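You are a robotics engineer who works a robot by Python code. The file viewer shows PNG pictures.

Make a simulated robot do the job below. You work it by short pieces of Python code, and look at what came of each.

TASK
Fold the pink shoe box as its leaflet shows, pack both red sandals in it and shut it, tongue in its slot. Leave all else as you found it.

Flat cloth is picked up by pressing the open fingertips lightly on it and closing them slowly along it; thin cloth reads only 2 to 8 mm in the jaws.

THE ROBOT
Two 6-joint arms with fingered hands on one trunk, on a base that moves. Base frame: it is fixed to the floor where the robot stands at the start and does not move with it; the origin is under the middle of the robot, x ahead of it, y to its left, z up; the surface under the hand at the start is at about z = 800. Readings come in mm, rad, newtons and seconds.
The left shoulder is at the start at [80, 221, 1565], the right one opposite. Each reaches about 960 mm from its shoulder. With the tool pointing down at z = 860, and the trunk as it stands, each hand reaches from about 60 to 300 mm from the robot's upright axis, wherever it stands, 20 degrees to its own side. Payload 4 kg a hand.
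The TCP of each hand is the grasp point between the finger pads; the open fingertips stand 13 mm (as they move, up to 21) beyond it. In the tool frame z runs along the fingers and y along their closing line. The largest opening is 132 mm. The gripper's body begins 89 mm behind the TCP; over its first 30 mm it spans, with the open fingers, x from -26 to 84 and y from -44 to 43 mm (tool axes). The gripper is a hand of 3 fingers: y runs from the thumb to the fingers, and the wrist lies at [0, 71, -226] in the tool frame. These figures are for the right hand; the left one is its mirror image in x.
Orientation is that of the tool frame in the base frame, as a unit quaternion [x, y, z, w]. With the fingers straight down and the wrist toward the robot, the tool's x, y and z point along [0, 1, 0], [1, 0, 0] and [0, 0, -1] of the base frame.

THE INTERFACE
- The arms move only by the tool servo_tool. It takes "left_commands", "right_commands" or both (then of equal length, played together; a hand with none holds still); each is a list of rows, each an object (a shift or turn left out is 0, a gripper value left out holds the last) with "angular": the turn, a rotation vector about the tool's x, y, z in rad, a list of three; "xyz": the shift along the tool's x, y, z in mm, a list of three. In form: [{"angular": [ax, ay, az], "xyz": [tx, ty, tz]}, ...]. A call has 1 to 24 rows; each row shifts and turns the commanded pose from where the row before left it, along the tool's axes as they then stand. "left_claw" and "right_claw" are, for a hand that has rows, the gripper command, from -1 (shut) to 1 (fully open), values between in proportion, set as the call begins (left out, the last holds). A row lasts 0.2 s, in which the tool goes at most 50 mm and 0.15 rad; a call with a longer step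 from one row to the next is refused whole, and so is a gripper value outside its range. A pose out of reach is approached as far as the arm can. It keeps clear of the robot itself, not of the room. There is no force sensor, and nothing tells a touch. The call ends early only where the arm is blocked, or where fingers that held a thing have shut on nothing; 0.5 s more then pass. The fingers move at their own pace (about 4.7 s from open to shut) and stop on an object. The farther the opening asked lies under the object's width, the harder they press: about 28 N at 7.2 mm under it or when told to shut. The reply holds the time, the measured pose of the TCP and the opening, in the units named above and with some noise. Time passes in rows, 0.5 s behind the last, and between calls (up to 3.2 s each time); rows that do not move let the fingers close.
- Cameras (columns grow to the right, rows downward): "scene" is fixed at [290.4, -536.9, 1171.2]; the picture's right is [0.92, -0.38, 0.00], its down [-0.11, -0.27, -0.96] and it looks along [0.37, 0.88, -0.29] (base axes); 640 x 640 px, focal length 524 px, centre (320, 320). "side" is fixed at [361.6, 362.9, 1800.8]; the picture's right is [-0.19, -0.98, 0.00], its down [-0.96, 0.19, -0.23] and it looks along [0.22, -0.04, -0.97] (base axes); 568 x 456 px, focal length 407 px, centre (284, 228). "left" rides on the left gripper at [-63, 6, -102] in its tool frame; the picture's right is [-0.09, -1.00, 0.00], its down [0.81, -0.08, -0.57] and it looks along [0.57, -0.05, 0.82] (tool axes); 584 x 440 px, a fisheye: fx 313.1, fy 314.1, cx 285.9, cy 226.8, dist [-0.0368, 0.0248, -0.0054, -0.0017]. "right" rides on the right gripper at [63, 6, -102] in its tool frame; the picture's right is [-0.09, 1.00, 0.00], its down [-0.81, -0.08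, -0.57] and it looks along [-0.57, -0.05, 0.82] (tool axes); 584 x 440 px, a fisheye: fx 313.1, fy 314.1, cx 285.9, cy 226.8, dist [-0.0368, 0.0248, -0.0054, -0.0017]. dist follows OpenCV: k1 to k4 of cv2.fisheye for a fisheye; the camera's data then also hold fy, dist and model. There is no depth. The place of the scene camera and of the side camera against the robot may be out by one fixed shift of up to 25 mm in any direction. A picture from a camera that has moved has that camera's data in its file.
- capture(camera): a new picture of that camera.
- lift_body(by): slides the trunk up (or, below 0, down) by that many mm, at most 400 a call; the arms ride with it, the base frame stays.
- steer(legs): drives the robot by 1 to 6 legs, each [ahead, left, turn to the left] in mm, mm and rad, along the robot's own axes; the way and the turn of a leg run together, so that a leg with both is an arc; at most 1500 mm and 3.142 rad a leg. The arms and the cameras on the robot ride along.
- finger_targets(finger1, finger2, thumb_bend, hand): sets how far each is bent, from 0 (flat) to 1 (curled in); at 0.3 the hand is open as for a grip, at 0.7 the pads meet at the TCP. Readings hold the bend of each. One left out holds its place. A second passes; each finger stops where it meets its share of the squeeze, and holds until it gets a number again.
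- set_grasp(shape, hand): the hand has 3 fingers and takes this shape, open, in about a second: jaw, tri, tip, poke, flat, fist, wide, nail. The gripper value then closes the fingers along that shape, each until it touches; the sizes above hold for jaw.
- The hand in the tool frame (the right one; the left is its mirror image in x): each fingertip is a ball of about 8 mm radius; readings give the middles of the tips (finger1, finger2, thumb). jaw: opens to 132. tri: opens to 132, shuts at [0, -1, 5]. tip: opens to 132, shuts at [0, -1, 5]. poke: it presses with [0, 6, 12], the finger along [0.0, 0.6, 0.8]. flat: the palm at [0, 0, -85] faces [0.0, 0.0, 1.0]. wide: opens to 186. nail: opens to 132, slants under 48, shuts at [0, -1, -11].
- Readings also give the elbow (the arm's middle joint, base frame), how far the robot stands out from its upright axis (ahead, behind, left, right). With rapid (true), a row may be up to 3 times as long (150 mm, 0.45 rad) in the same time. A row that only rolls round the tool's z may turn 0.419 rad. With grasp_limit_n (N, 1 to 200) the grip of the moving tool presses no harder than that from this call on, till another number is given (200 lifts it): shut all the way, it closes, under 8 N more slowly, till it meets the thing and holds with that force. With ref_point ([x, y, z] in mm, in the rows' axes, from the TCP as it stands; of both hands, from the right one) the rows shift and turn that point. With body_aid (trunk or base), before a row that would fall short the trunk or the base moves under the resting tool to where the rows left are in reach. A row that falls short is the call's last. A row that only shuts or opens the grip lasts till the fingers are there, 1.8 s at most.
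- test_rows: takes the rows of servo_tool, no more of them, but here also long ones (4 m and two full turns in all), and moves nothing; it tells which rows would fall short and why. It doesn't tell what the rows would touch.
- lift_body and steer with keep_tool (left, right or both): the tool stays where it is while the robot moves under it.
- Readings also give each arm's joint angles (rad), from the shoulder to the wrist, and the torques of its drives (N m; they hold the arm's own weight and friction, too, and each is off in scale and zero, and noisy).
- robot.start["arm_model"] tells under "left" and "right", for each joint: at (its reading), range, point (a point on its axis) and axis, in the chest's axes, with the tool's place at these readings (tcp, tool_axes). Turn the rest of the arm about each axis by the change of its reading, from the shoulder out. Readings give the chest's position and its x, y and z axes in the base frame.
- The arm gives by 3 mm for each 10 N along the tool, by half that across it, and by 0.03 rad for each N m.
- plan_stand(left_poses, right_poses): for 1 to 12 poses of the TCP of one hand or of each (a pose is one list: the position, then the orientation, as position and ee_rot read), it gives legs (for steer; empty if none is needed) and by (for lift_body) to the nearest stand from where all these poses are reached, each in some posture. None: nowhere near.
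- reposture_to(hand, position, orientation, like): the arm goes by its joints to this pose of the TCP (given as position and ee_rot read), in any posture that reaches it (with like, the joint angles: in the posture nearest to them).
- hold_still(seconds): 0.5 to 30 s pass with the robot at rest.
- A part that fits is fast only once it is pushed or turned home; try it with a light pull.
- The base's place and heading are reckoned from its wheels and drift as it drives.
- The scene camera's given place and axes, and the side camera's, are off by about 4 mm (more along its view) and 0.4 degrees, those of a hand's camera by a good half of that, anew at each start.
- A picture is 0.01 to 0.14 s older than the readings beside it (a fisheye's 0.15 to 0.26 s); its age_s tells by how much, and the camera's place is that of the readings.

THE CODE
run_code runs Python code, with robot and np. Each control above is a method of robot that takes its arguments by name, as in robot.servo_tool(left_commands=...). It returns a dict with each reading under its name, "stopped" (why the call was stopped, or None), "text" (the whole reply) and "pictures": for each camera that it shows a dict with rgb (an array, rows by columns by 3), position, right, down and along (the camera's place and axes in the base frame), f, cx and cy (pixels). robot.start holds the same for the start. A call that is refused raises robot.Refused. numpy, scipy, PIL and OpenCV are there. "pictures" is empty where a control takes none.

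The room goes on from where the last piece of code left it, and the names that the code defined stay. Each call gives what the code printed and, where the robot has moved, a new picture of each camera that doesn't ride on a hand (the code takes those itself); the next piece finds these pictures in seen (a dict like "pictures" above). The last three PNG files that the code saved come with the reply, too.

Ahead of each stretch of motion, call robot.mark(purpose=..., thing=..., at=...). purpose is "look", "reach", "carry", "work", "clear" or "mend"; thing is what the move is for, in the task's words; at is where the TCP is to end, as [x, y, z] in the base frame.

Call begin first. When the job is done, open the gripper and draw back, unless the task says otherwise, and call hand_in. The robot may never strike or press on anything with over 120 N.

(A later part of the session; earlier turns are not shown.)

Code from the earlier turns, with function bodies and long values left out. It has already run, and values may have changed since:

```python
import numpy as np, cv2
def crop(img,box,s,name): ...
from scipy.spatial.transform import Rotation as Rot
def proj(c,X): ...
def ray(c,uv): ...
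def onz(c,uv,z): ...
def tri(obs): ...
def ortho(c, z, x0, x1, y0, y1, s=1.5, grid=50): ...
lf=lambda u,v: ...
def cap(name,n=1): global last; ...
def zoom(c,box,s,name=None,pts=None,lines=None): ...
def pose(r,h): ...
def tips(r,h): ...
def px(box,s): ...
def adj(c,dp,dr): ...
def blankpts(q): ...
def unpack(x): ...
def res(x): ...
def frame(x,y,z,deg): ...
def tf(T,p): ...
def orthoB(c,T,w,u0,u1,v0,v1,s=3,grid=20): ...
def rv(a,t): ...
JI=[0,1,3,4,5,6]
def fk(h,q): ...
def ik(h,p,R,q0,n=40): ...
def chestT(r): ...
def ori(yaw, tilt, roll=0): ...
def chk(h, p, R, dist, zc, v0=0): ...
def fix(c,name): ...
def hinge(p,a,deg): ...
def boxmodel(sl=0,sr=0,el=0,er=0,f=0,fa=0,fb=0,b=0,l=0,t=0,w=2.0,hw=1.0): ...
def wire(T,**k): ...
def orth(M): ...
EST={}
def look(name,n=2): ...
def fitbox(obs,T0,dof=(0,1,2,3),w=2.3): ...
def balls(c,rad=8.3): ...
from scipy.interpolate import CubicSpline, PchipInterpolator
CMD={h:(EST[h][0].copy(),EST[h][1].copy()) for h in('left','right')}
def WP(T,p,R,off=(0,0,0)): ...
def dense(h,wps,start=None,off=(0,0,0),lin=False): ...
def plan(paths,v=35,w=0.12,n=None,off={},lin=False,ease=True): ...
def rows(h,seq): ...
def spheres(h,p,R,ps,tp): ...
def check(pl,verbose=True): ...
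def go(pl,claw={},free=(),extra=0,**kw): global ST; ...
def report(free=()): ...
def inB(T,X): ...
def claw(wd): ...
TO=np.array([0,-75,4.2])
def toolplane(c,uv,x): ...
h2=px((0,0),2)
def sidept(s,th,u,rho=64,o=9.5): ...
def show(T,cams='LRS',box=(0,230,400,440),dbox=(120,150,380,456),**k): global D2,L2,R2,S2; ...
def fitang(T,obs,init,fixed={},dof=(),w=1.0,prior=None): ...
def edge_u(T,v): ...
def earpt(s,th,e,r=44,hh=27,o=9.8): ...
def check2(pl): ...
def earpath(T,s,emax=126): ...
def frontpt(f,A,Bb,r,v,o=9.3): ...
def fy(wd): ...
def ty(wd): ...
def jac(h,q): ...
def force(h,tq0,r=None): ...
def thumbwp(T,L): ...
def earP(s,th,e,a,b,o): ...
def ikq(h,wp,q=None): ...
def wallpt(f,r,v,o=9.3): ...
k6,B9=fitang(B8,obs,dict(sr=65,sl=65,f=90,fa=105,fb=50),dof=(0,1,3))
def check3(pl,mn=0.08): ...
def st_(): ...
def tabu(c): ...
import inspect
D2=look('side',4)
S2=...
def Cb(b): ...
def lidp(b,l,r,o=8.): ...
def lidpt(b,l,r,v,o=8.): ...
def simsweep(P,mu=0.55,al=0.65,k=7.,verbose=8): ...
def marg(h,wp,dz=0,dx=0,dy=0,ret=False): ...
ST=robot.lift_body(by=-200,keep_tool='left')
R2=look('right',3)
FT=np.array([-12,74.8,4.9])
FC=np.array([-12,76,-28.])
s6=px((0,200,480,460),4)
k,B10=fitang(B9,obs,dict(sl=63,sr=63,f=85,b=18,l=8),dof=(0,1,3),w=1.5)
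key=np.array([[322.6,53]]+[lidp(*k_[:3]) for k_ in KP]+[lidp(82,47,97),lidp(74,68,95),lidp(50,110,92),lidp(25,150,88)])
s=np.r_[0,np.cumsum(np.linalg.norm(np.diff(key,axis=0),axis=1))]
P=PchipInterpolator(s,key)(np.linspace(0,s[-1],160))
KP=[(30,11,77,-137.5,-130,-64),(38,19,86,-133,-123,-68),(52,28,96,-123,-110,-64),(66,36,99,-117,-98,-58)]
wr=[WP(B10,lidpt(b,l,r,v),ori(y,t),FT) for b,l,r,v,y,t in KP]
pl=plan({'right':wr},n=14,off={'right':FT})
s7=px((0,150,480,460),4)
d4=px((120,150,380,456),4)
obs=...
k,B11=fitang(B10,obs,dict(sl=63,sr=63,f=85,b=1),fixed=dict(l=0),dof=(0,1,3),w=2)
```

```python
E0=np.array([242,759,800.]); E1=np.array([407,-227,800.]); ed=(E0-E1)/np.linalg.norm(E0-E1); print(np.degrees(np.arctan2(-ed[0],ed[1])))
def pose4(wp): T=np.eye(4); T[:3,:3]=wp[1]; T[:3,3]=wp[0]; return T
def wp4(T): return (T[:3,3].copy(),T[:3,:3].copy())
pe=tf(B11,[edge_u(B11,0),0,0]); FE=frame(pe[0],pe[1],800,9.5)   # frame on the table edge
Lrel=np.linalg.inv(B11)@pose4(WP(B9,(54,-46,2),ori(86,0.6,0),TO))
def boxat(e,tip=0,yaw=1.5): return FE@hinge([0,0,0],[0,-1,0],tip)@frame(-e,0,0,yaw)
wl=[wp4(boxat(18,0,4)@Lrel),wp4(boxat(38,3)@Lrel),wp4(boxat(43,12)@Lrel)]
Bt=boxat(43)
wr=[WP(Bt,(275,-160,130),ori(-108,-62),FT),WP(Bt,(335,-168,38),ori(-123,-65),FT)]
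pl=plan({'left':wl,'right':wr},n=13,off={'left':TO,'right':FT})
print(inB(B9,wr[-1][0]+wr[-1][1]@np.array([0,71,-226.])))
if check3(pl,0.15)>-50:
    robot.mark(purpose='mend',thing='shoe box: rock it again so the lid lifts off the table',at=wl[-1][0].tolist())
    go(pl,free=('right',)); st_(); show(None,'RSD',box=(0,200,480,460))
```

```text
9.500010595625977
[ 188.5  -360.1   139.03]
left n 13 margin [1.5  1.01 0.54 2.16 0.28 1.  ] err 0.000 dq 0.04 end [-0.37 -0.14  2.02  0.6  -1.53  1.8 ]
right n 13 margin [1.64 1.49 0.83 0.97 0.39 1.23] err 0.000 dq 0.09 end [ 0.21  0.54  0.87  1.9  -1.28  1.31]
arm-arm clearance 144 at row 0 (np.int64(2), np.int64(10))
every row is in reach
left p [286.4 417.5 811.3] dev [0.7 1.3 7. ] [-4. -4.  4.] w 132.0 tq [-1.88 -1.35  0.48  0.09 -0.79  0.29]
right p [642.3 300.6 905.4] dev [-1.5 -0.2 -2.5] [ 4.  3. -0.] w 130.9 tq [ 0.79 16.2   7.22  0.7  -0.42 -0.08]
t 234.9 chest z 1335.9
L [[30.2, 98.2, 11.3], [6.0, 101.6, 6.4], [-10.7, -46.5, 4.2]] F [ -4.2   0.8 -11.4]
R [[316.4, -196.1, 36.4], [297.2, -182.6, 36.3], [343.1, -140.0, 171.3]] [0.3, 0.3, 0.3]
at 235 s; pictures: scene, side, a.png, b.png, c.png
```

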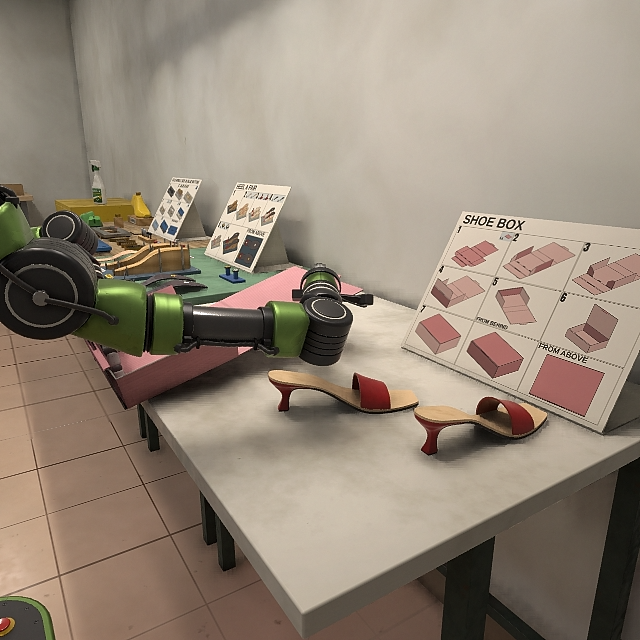

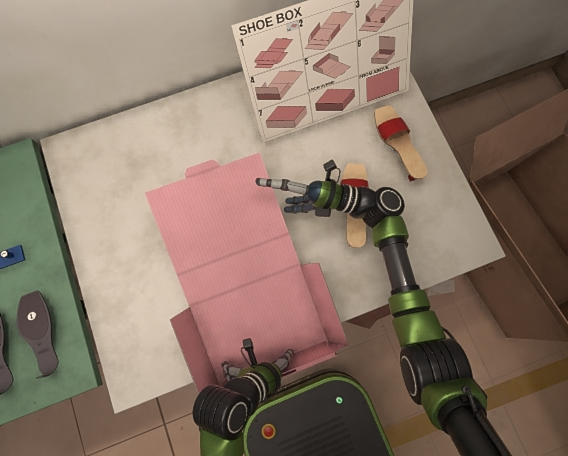

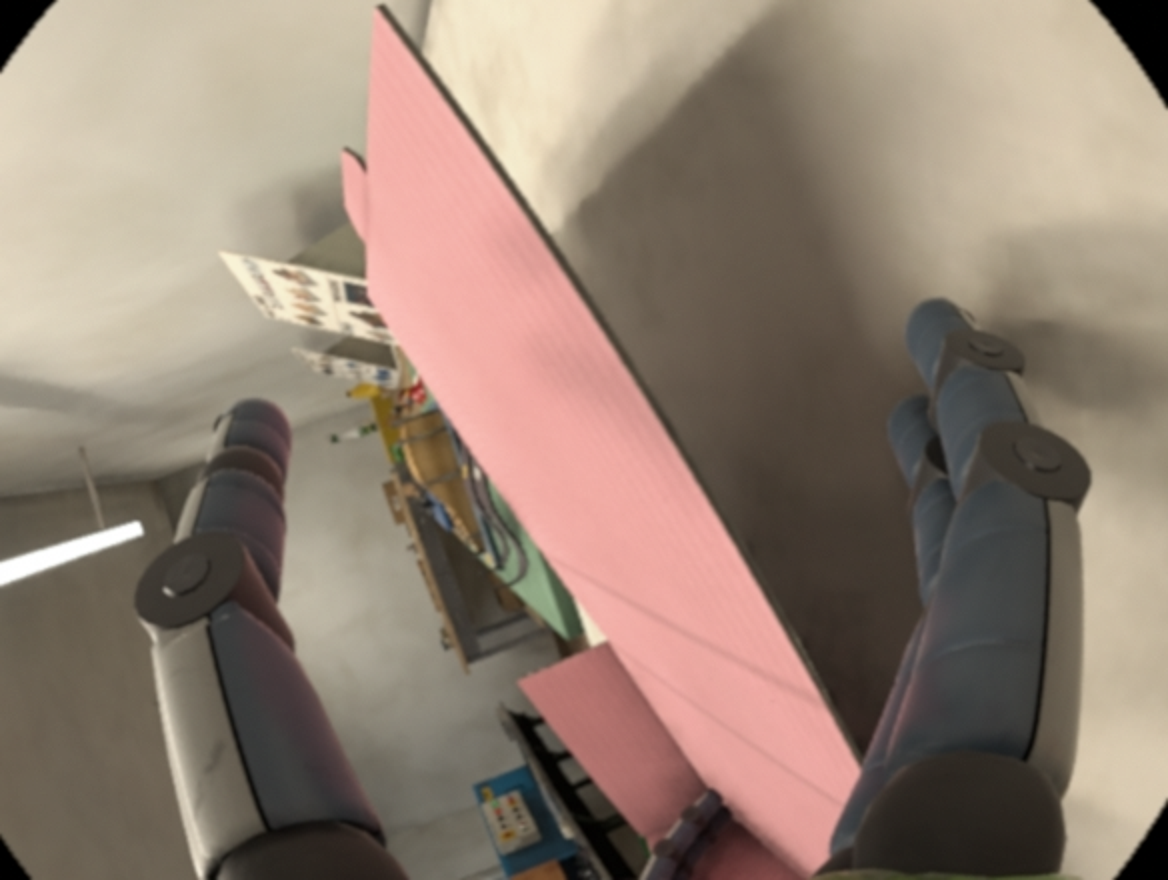

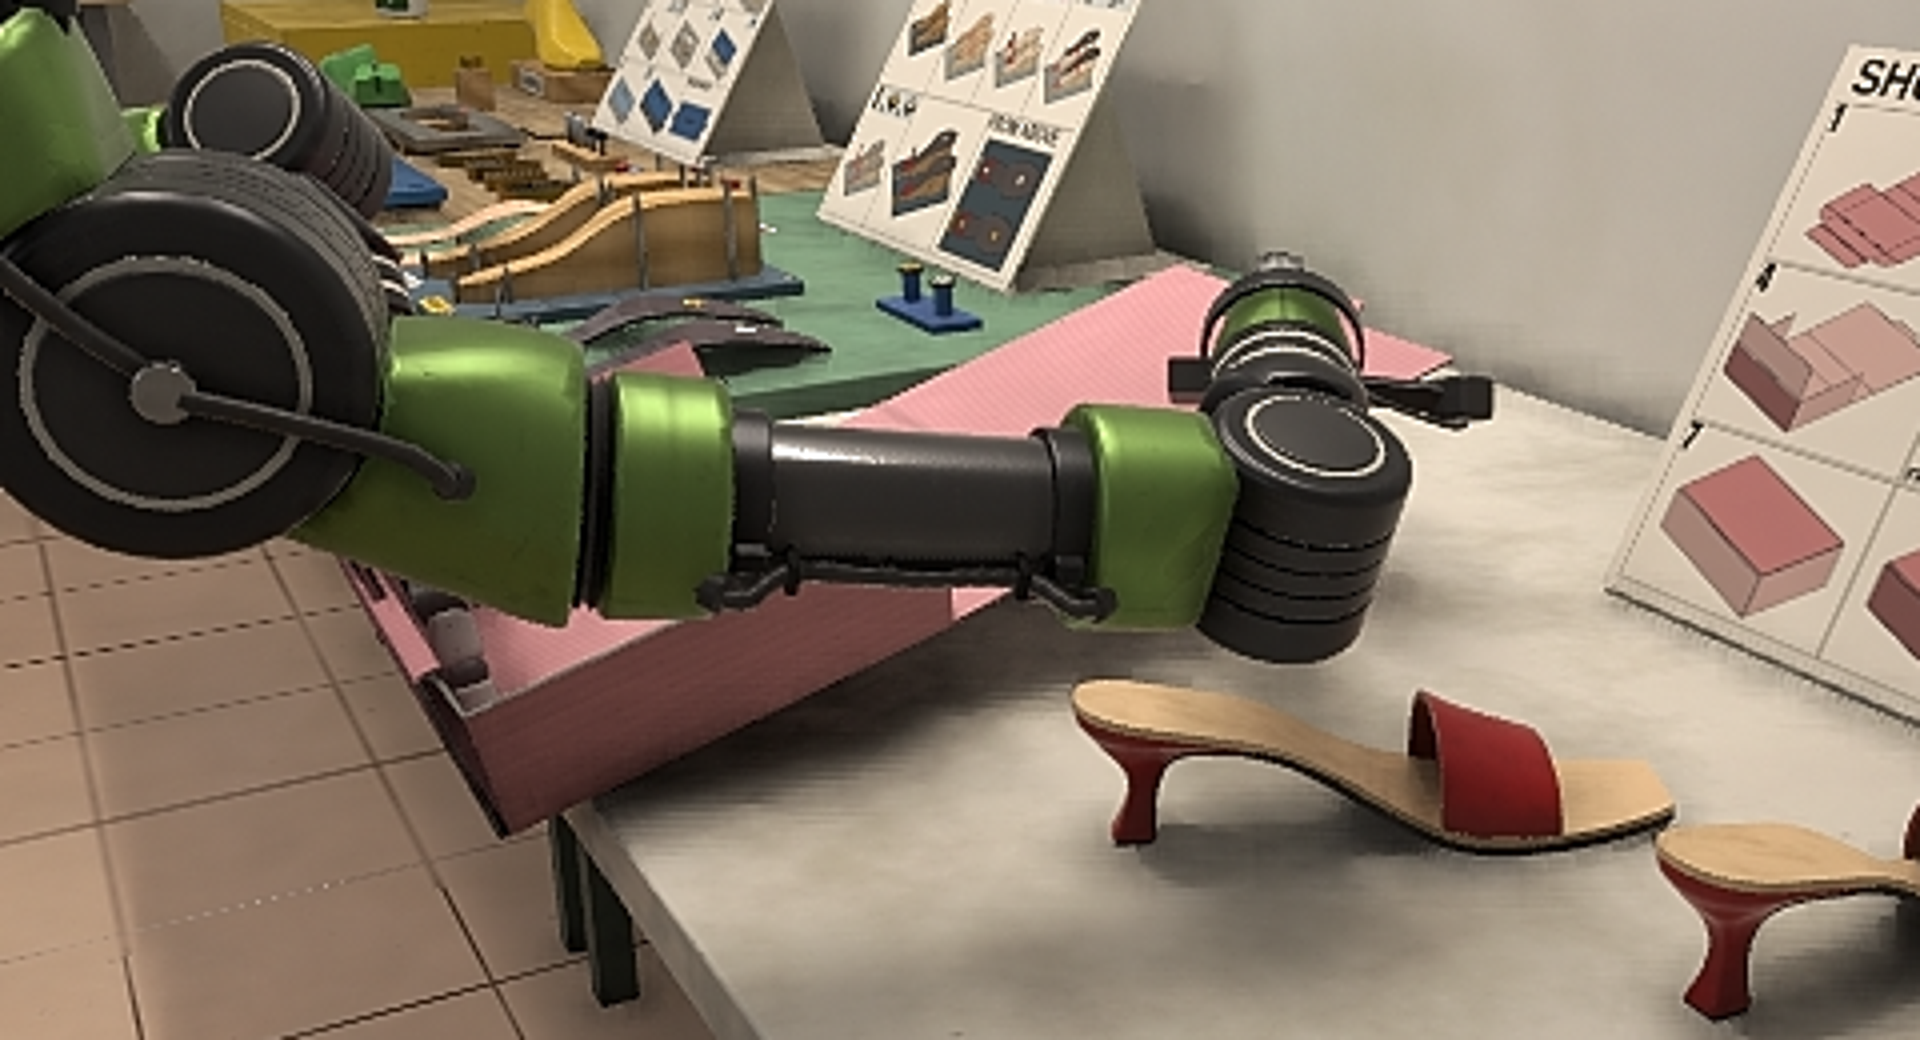

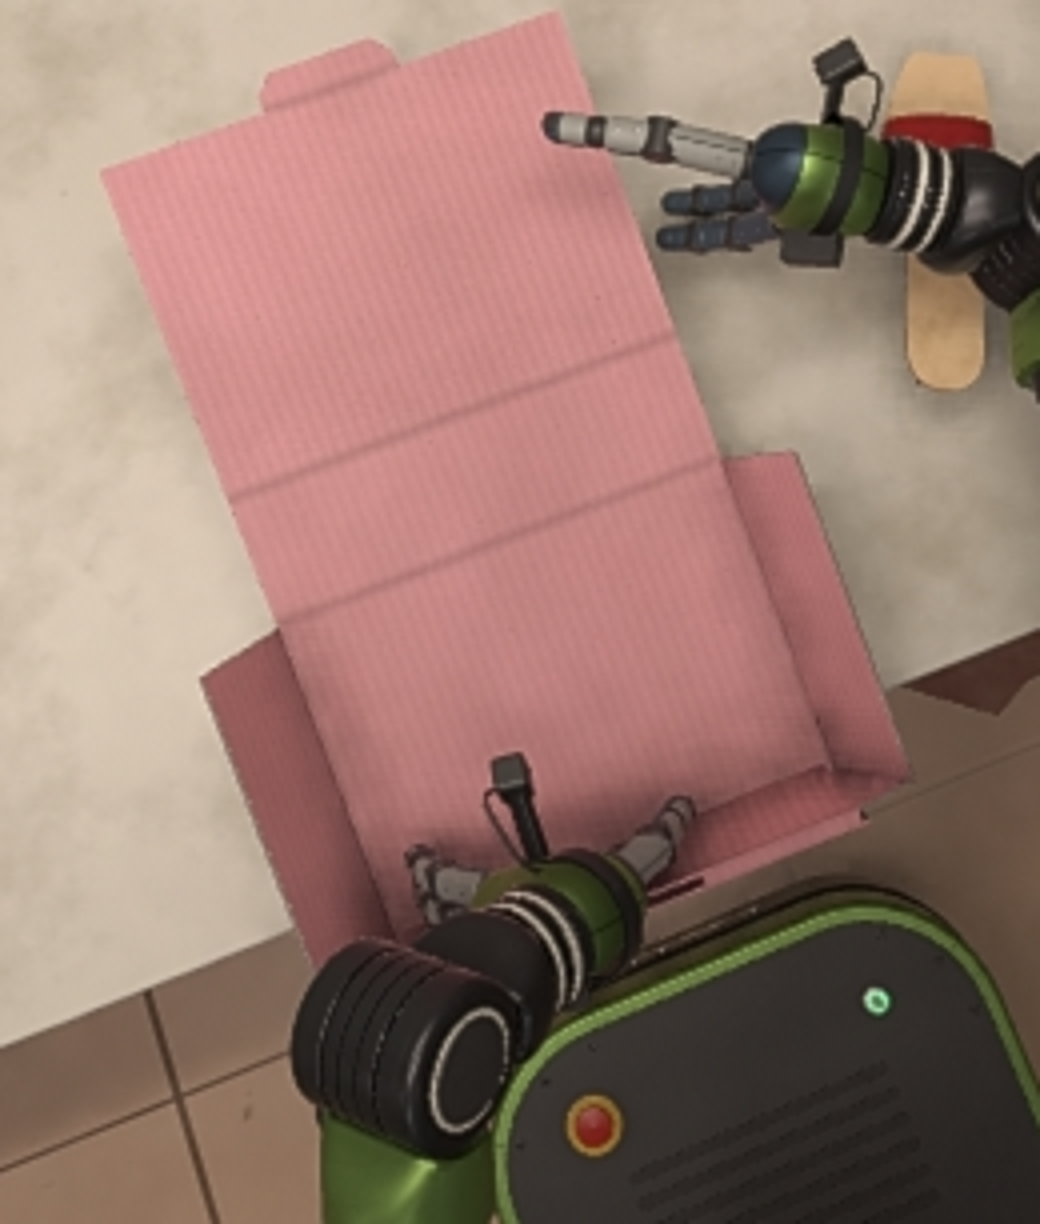

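```python
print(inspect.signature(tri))
X=tri([(S2,s6(1456,358)),(D2,d4(556,10)),(R2,h2(377,7))]); X=X[0] if isinstance(X,tuple) else X; c=inB(Bt,X); print(c)
ve=-136.5+(c[1]+136.5)*0.7; print(ve)
p1=plan({'right':[WP(Bt,(362,ve+40,46),ori(-123,-65),FT)]},n=4,off={'right':FT})
c0=dict(CMD); CMD['right']=p1['right'][-1]
dn=np.eye(4); dn[2,3]=-2
Lrel2=np.linalg.inv(B11)@pose4(WP(B9,(54,-46,-1),ori(86,0.0,6),TO))
wl=[wp4(boxat(34,2)@Lrel),wp4(dn@boxat(10,0,1)@Lrel),wp4(boxat(-18,0,0.5)@Lrel2)]
p2=plan({'left':wl,'right':[WP(Bt,(392,ve+38,56),ori(-123,-66),FT)]},n=10,off={'left':TO,'right':FT}); CMD.update(c0)
pl={'left':[CMD['left']]*4+p2['left'],'right':p1['right']+p2['right']}
if abs(ve+136.5)<15 and check3(pl,0.15)>-50:
    robot.mark(purpose='mend',thing='shoe box lid: get under it and set the box back on the table',at=pl['right'][-1][0].tolist())
    go(pl); st_(); show(None,'RSD',box=(0,200,480,460))
```

```text
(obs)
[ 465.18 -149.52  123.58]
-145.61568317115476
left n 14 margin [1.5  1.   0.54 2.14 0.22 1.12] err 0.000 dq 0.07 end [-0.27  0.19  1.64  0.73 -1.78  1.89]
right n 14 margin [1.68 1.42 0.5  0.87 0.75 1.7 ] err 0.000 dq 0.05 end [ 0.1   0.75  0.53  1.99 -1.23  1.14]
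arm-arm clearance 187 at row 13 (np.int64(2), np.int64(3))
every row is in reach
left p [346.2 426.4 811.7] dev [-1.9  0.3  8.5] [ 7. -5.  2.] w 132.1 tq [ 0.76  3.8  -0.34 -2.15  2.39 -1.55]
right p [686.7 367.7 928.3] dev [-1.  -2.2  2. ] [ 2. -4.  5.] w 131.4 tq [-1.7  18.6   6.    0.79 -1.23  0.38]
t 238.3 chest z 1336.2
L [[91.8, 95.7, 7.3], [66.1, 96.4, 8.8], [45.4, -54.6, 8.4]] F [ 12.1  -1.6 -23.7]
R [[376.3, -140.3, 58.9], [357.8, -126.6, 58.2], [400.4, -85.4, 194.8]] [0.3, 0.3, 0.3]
at 238 s; pictures: scene, side, a.png, b.png, c.png
```

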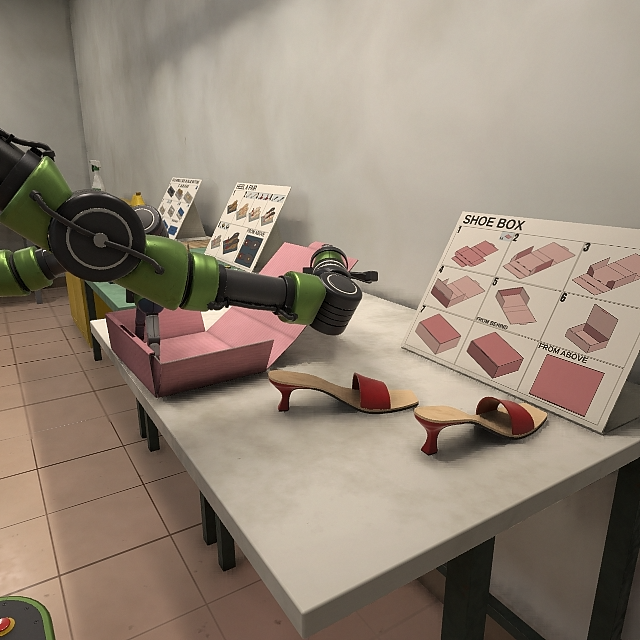

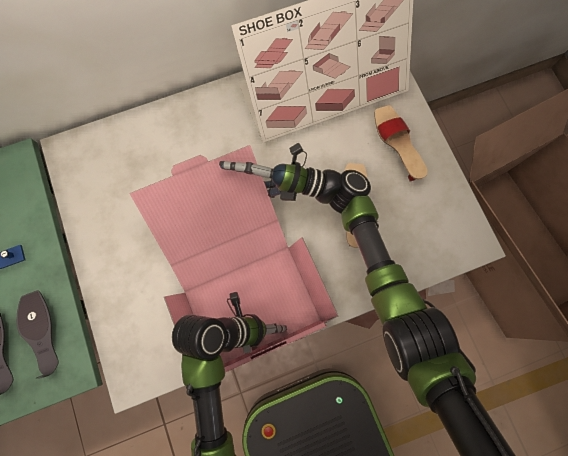

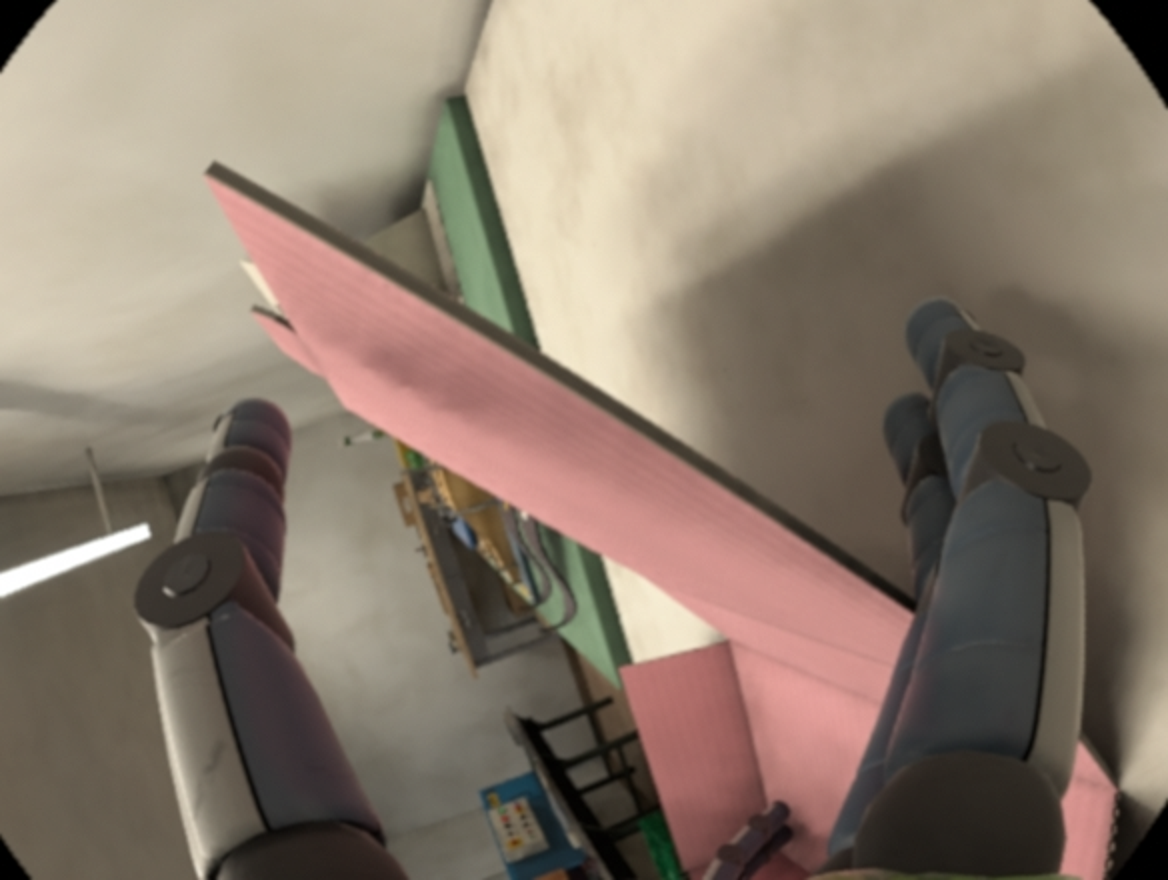

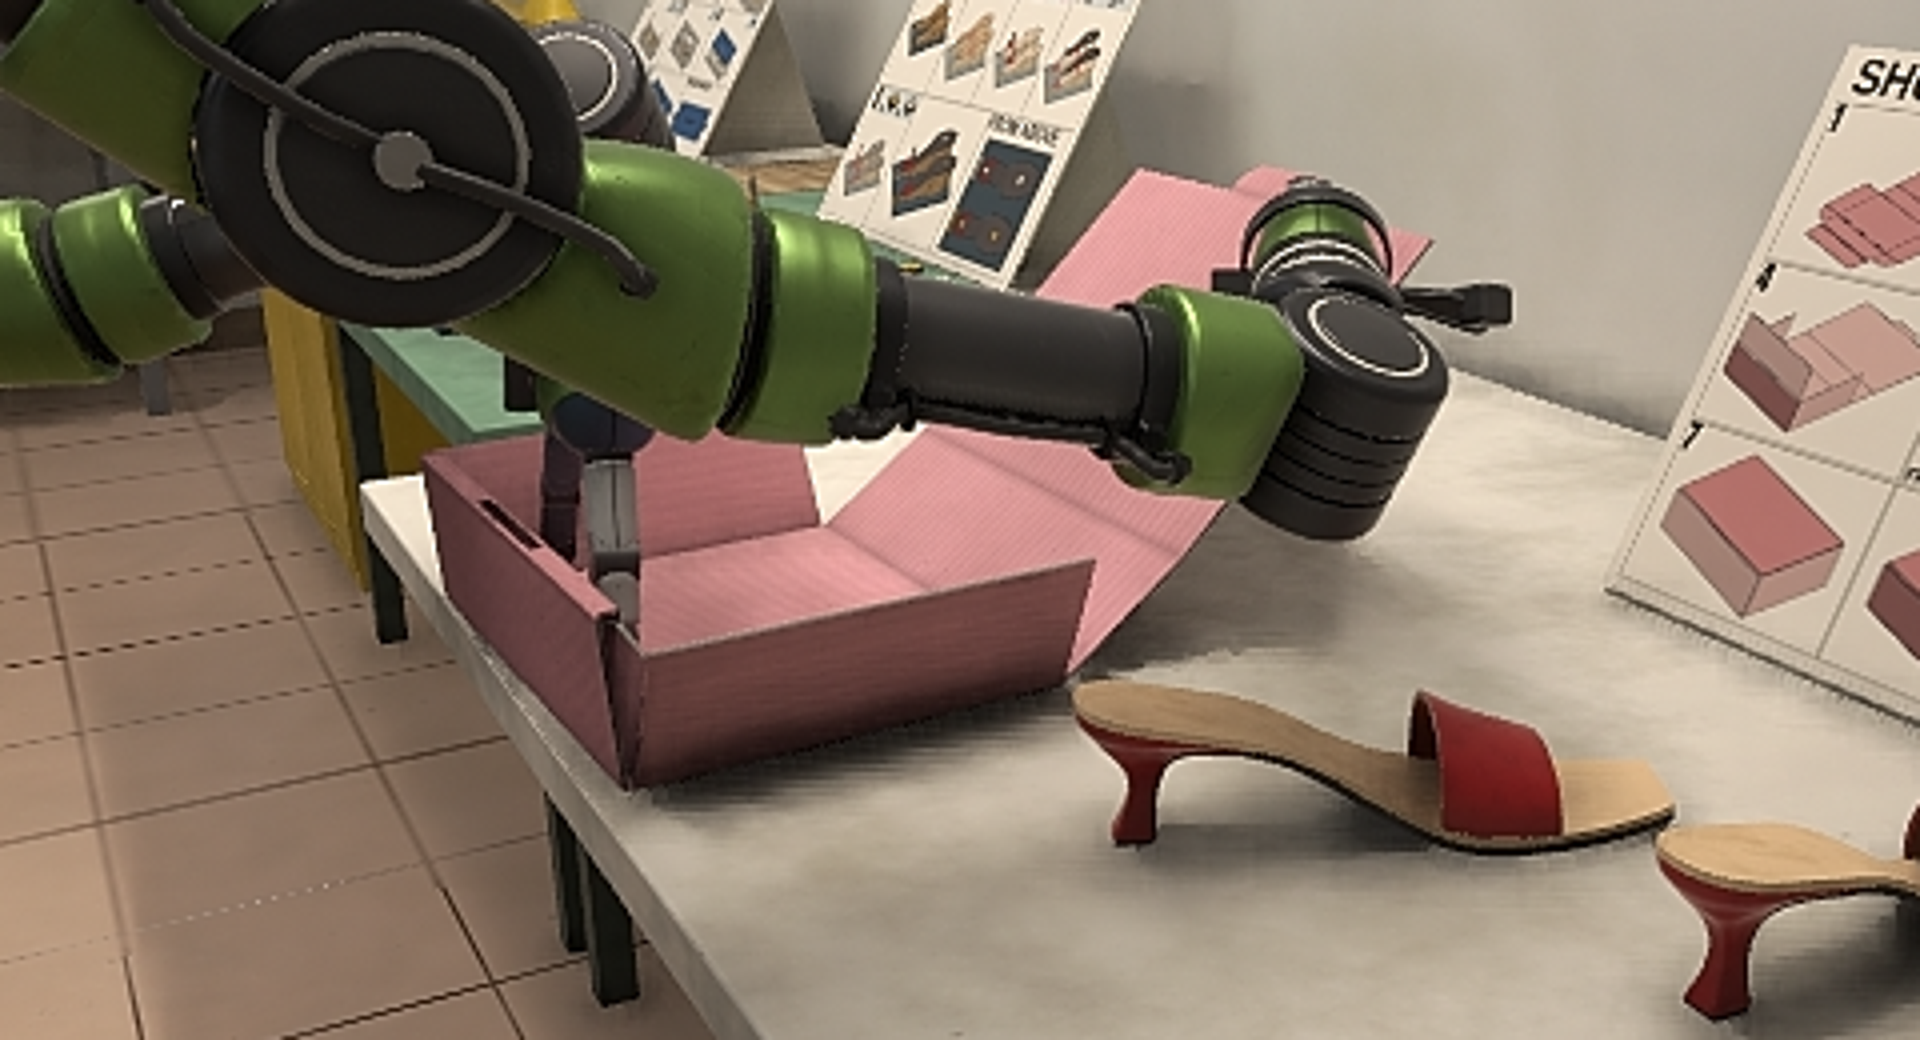

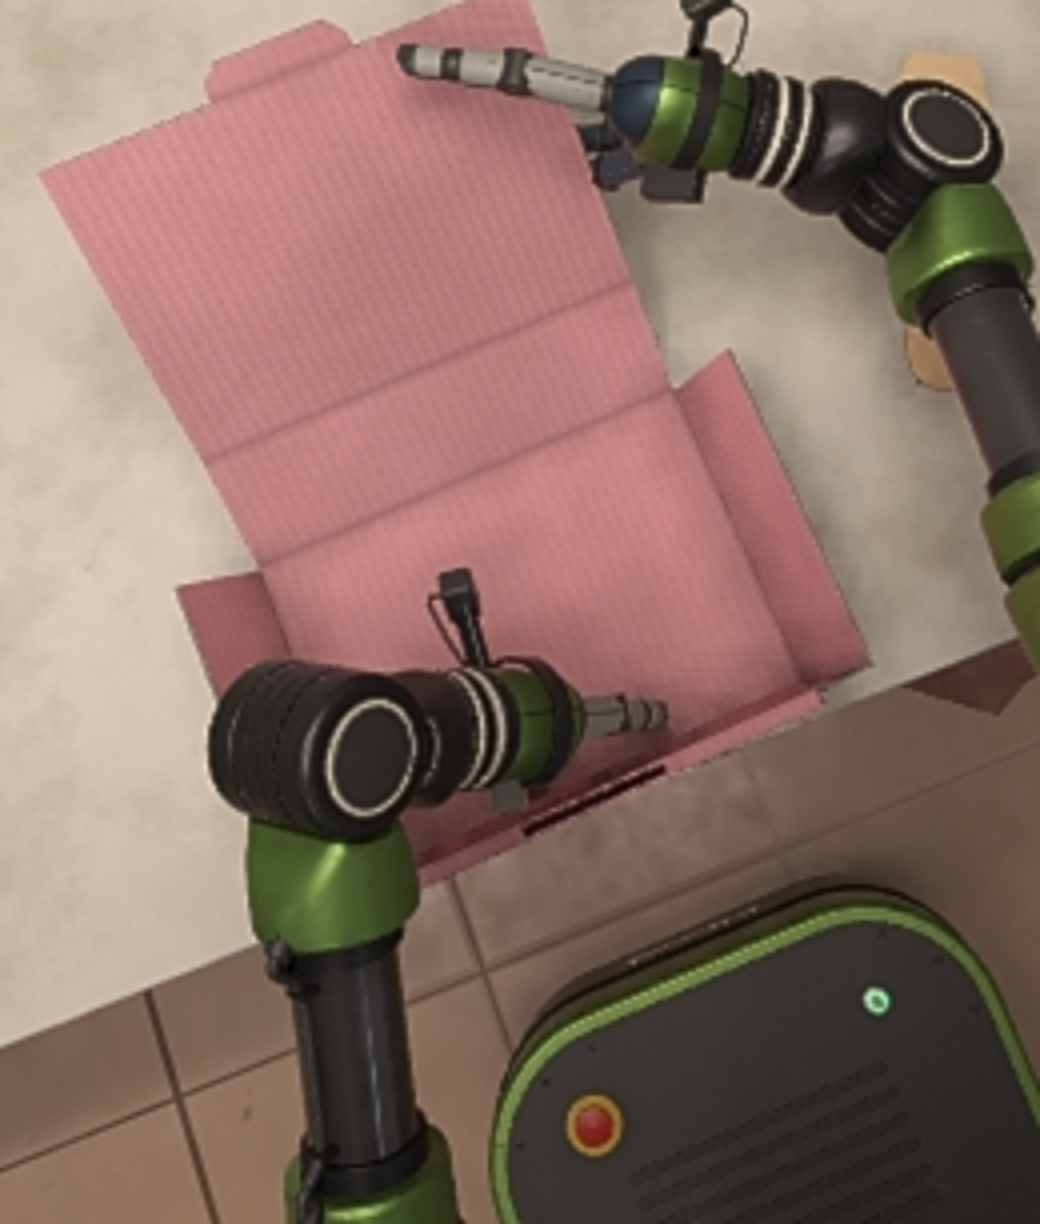

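```python
obs=[(S2,'lid',3,s6(1433,239)),(S2,'lid',2,s6(1137,167)),(S2,'sideR',2,s6(1095,558)),(S2,'sideR',3,s6(644,658)),(S2,'front',0,s6(624,792)),(S2,'front',2,s6(420,458)),(S2,'back',1,s6(825,526)),
     (D2,'lid',2,d4(38,175)),(D2,'sideL',2,d4(177,587)),(D2,'sideR',2,d4(727,349)),(D2,'sideR',3,d4(873,663)),(R2,'sideL',2,h2(620,667)),(R2,'lid',3,h2(207,173))]
k,B12=fitang(B9,obs,dict(sl=63,sr=63,f=85,b=30,l=10),dof=(0,1,3),w=2)
print(inB(B12,tips(ST,'right')).round(1),inB(B12,tips(ST,'left')).round(1),[edge_u(B12,v) for v in(-136,0,136)])
p,R=pose(ST,'right'); print(inB(B12,p+R@FC),inB(B12,p+R@np.array([-12,74,-40.])),Cb(k['b']))
print(inB(B12,CMD['left'][0]+CMD['left'][1]@TO), Rot.from_matrix(B12[:3,:3].T@CMD['left'][1]@ori(0,0).T).as_euler('ZXY',degrees=True))
```

```text
{'sl': 61.8, 'sr': 63.6, 'f': 85.8, 'b': 41.0, 'l': -0.3} [313.65 387.53 800.    12.04] res [ 0.3 -0.8  1.   0.1  0.   0.   0.9 -0.8  0.9 -0.3 -0.  -0.2 -0.2 -0.1  0.6 -0.3  0.2  0.4  0.5  0.3  0.2  0.8 -0.3 -0.   0.2  0.2]
[[ 356.5 -124.6   58.9]
 [ 337.7 -111.3   58.2]
 [ 379.5  -69.2  194.8]] [[ 67.2 105.5   7.3]
 [ 41.5 105.7   8.8]
 [ 23.9 -45.7   8.4]] [np.float64(-15.538349990579647), np.float64(-9.436065504787017), np.float64(-3.3337810189943866)]
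[ 319.58 -137.48   70.05] [ 313.91 -145.93   76.72] [257.52  51.8 ]
[ 26.54 -42.91  -1.  ] [78.62  6.    0.  ]
at 238 s; pictures: none, as the robot has not moved
```

```python
KP=[(44,10,80,23,-136,-123,-68),(50,22,98,18,-134,-113,-66),(60,31,108,13,-133,-101,-62),(68,37,110,11,-133,-93,-57)]
wr=[WP(B12,lidpt(b,l,r,v,o),ori(y,t),FC) for b,l,r,o,v,y,t in KP]
pl=plan({'right':wr},n=13,off={'right':FC})
if check3(pl,0.15)>-50:
    robot.mark(purpose='work',thing='shoe box back wall and lid: fold up',at=wr[-1][0].tolist())
    go(pl); st_(); show(None,'RSD',box=(0,150,480,460))
```

```text
right n 13 margin [1.75 1.43 0.54 0.88 0.38 1.18] err 0.000 dq 0.09 end [ 0.11  0.6   1.21  1.71 -1.63  1.82]
arm-arm clearance 117 at row 12 (np.int64(2), np.int64(10))
every row is in reach
left p [349.1 426.9 813.3] dev [ 1.   0.8 10.1] [  9. -15.  -0.] w 131.6 tq [-0.11  0.59 -2.18 -2.19  0.84 -0.82]
right p [ 549.3  367.6 1030.8] dev [0.7 0.3 0.4] [ 4. -2.  5.] w 131.1 tq [-0.9  17.4   6.59  0.67  0.    0.02]
t 242.3 chest z 1336.2
L [[92.8, 91.1, 7.8], [68.8, 96.0, 10.0], [49.8, -49.2, 7.8]] F [  5.9   0.8 -24.7]
R [[256.5, -118.0, 166.2], [233.2, -116.3, 166.7], [250.4, -38.0, 291.2]] [0.3, 0.3, 0.3]
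at 242 s; pictures: scene, side, a.png, b.png, c.png
```

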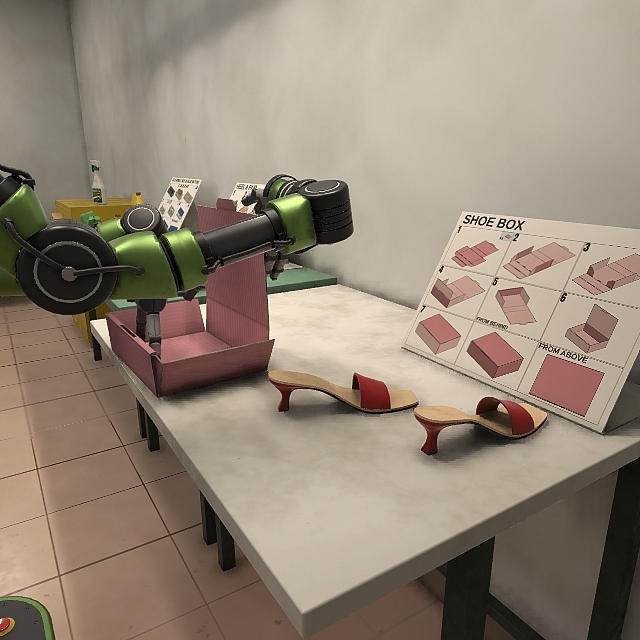

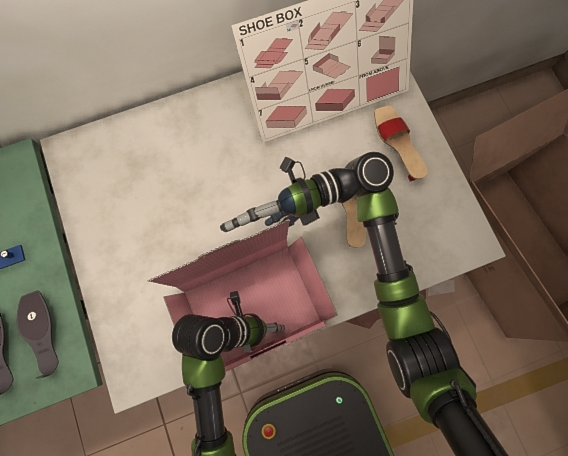

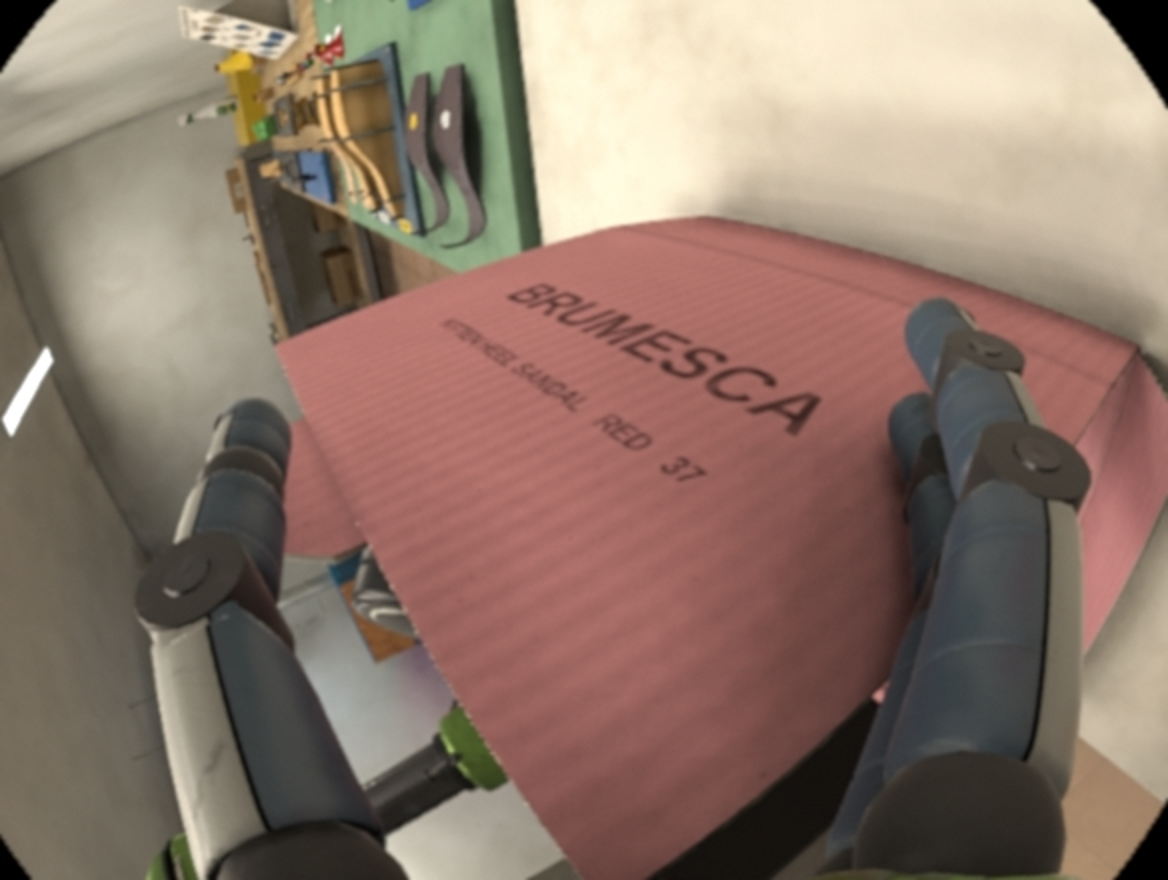

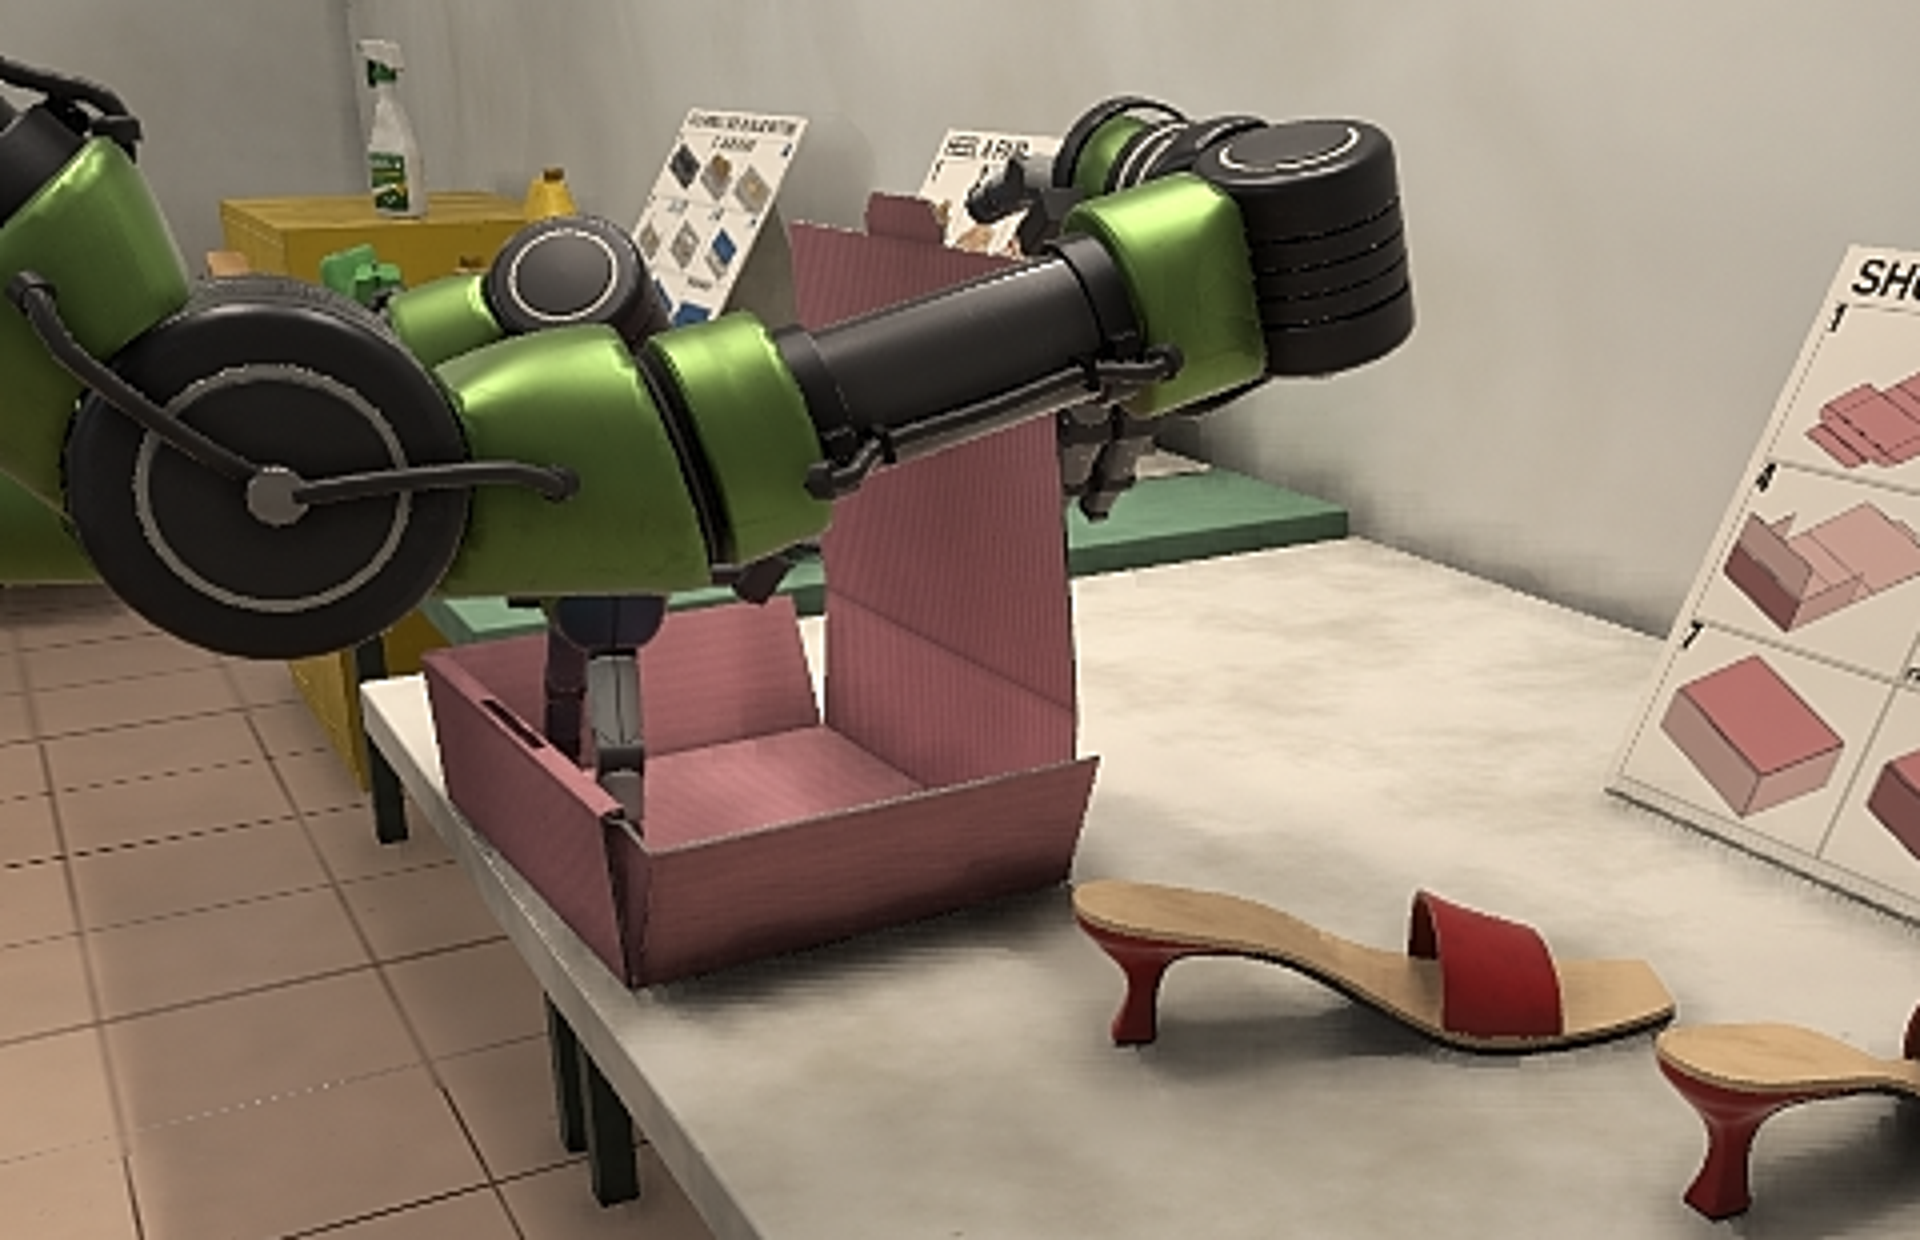

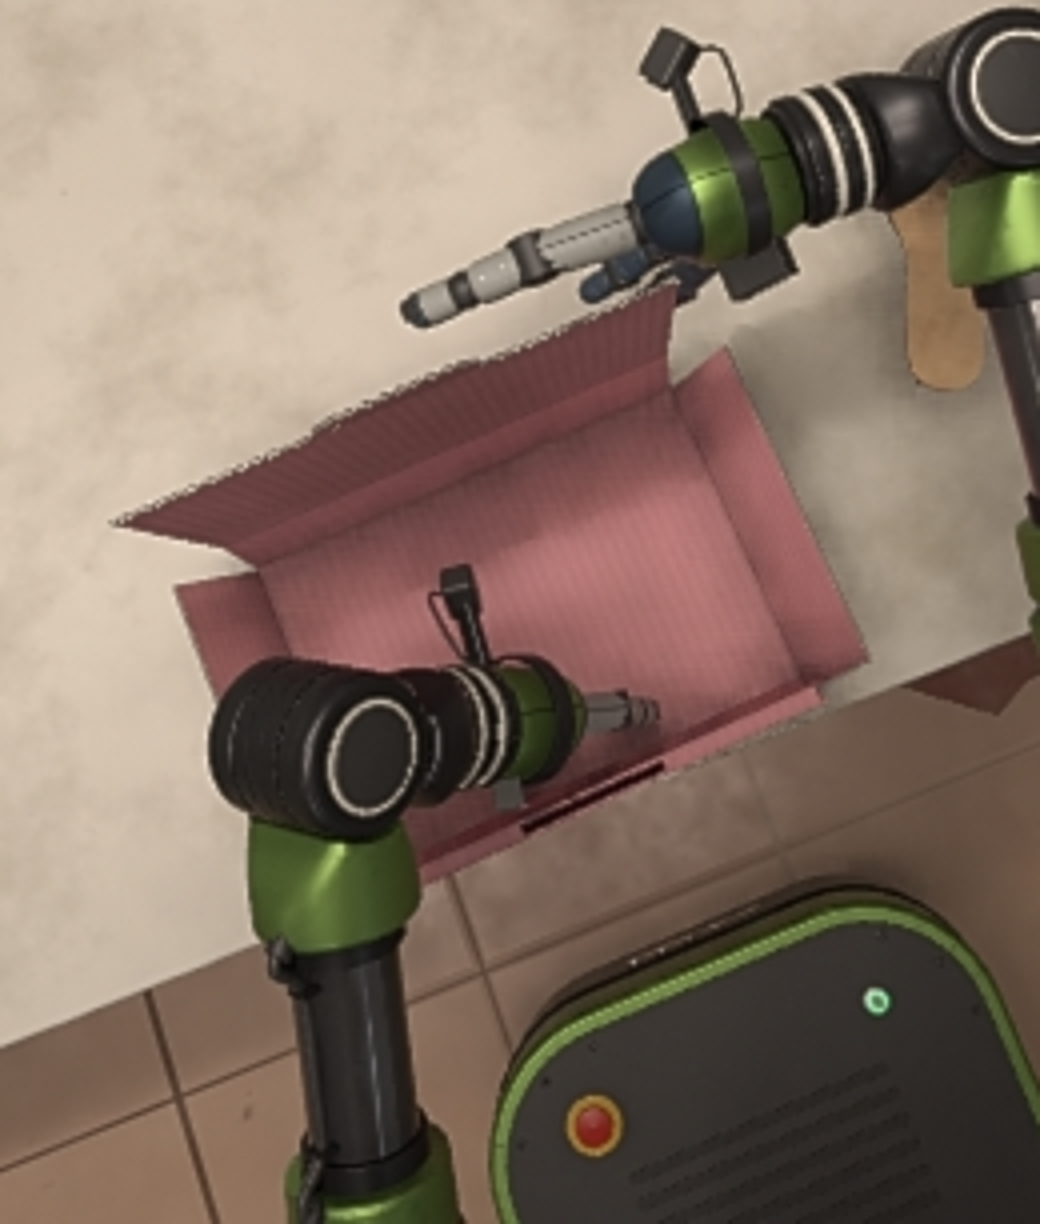

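```python
obs=[(S2,'lid',2,s7(790,222)),(S2,'lid',0,s7(1077,711)),(S2,'lid',1,s7(826,593)),(S2,'sideR',2,s7(1099,756)),(S2,'sideR',3,s7(651,856)),(S2,'front',0,s7(630,989)),(S2,'front',2,s7(422,657)),(S2,'back',1,s7(826,726)),
     (D2,'lid',2,d4(108,524)),(D2,'lid',3,d4(677,282)),(D2,'sideL',2,d4(174,587)),(D2,'sideR',2,d4(723,345)),(D2,'sideR',3,d4(870,660)),(R2,'lid',2,h2(275,346)),(R2,'lid',0,h2(1108,385)),(R2,'back',0,h2(1139,347))]
k,B12=fitang(B12,obs,dict(sl=63,sr=63,f=85,b=80,l=10),dof=(0,1,3),w=1)
p,R=pose(ST,'right'); print(inB(B12,p+R@FC),inB(B12,tips(ST,'right')).round(1),Cb(k['b']))
print(inB(B12,tips(ST,'left')).round(1))
q=np.array(ST['right_joint angles'])[JI]; Tc=chestT(ST); _,_,ps,ax=fk('right',q); pc=tf(np.linalg.inv(Tc),p+R@FC)
print((np.cross(ax,pc-ps)@Tc[:3,:3].T@B12[:3,:3]/1000).round(3))
```

```text
{'sl': 61.9, 'sr': 64.5, 'f': 86.3, 'b': 84.9, 'l': 7.2} [315.33 388.18 800.    12.23] res [ 0.4 -0.8  0.3  0.8  0.9 -0.9 -0.1  0.1  0.6 -0.7  0.1  0.2 -0.  -0.   0.3 -0.1  1.  -0.5  0.4 -0.9  0.1  0.2  0.7  0.6  0.3  0.6 -0.7  1.3 -0.5  0.1 -1.4
 -0.3]
[ 209.16 -133.72  182.08] [[ 234.1 -105.8  166.2]
 [ 210.9 -104.5  166.7]
 [ 226.7  -26.   291.2]] [205.9   78.19]
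[[ 66.9 100.4   7.8]
 [ 42.8 104.9  10. ]
 [ 26.3 -40.6   7.8]]
[[ 0.08 -0.58 -0.  ]
 [ 0.35 -0.06  0.56]
 [ 0.07 -0.01  0.32]
 [-0.03  0.11  0.16]
 [ 0.15  0.03  0.04]
 [-0.13  0.01  0.01]]
at 242 s; pictures: none, as the robot has not moved
```

```python
def Rl(roll,tilt=-65,yaw=-91): return Rot.from_euler('y',-roll,degrees=True).as_matrix()@ori(yaw,tilt)
e=lidp(84.9,7.2,199.5,0); print(e)
for ro in(8,9,10,11):
    wp=WP(B12,(e[0]+1.5,-53,e[1]+13),Rl(ro),TO); print(ro,inB(B12,wp[0]+wp[1]@FT),inB(B12,wp[0]+wp[1]@FC))
print(inB(B12,CMD['right'][0]+CMD['right'][1]@FC),inB(B12,CMD['right'][0]+CMD['right'][1]@FT))
R2=look('right',3); zoom(R2,(0,0,584,440),2,'a.png',list(tips(ST,'right')),wire(B12,**k,w=0)); print(inB(B12,EST['right'][0]+np.array(ST['right_fingertips'])@EST['right'][1].T))
zoom(D2,(140,190,330,310),7,'b.png',list(tips(ST,'right')),wire(B12,**k))
```

```text
[198.58 277.56]
8 [ 206.05 -115.45  154.  ] [ 203.74 -145.77  166.62]
9 [ 208.43 -115.45  154.13] [ 205.91 -145.77  166.7 ]
10 [ 210.81 -115.45  154.29] [ 208.07 -145.77  166.82]
11 [ 213.19 -115.45  154.5 ] [ 210.22 -145.77  166.98]
[ 207.98 -133.97  181.96] [ 209.55 -105.76  165.04]
[[ 234.42 -106.72  166.68]
 [ 211.15 -105.43  167.14]
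 [ 226.95  -27.07  291.82]]
at 242 s; pictures: a.png, b.png
```

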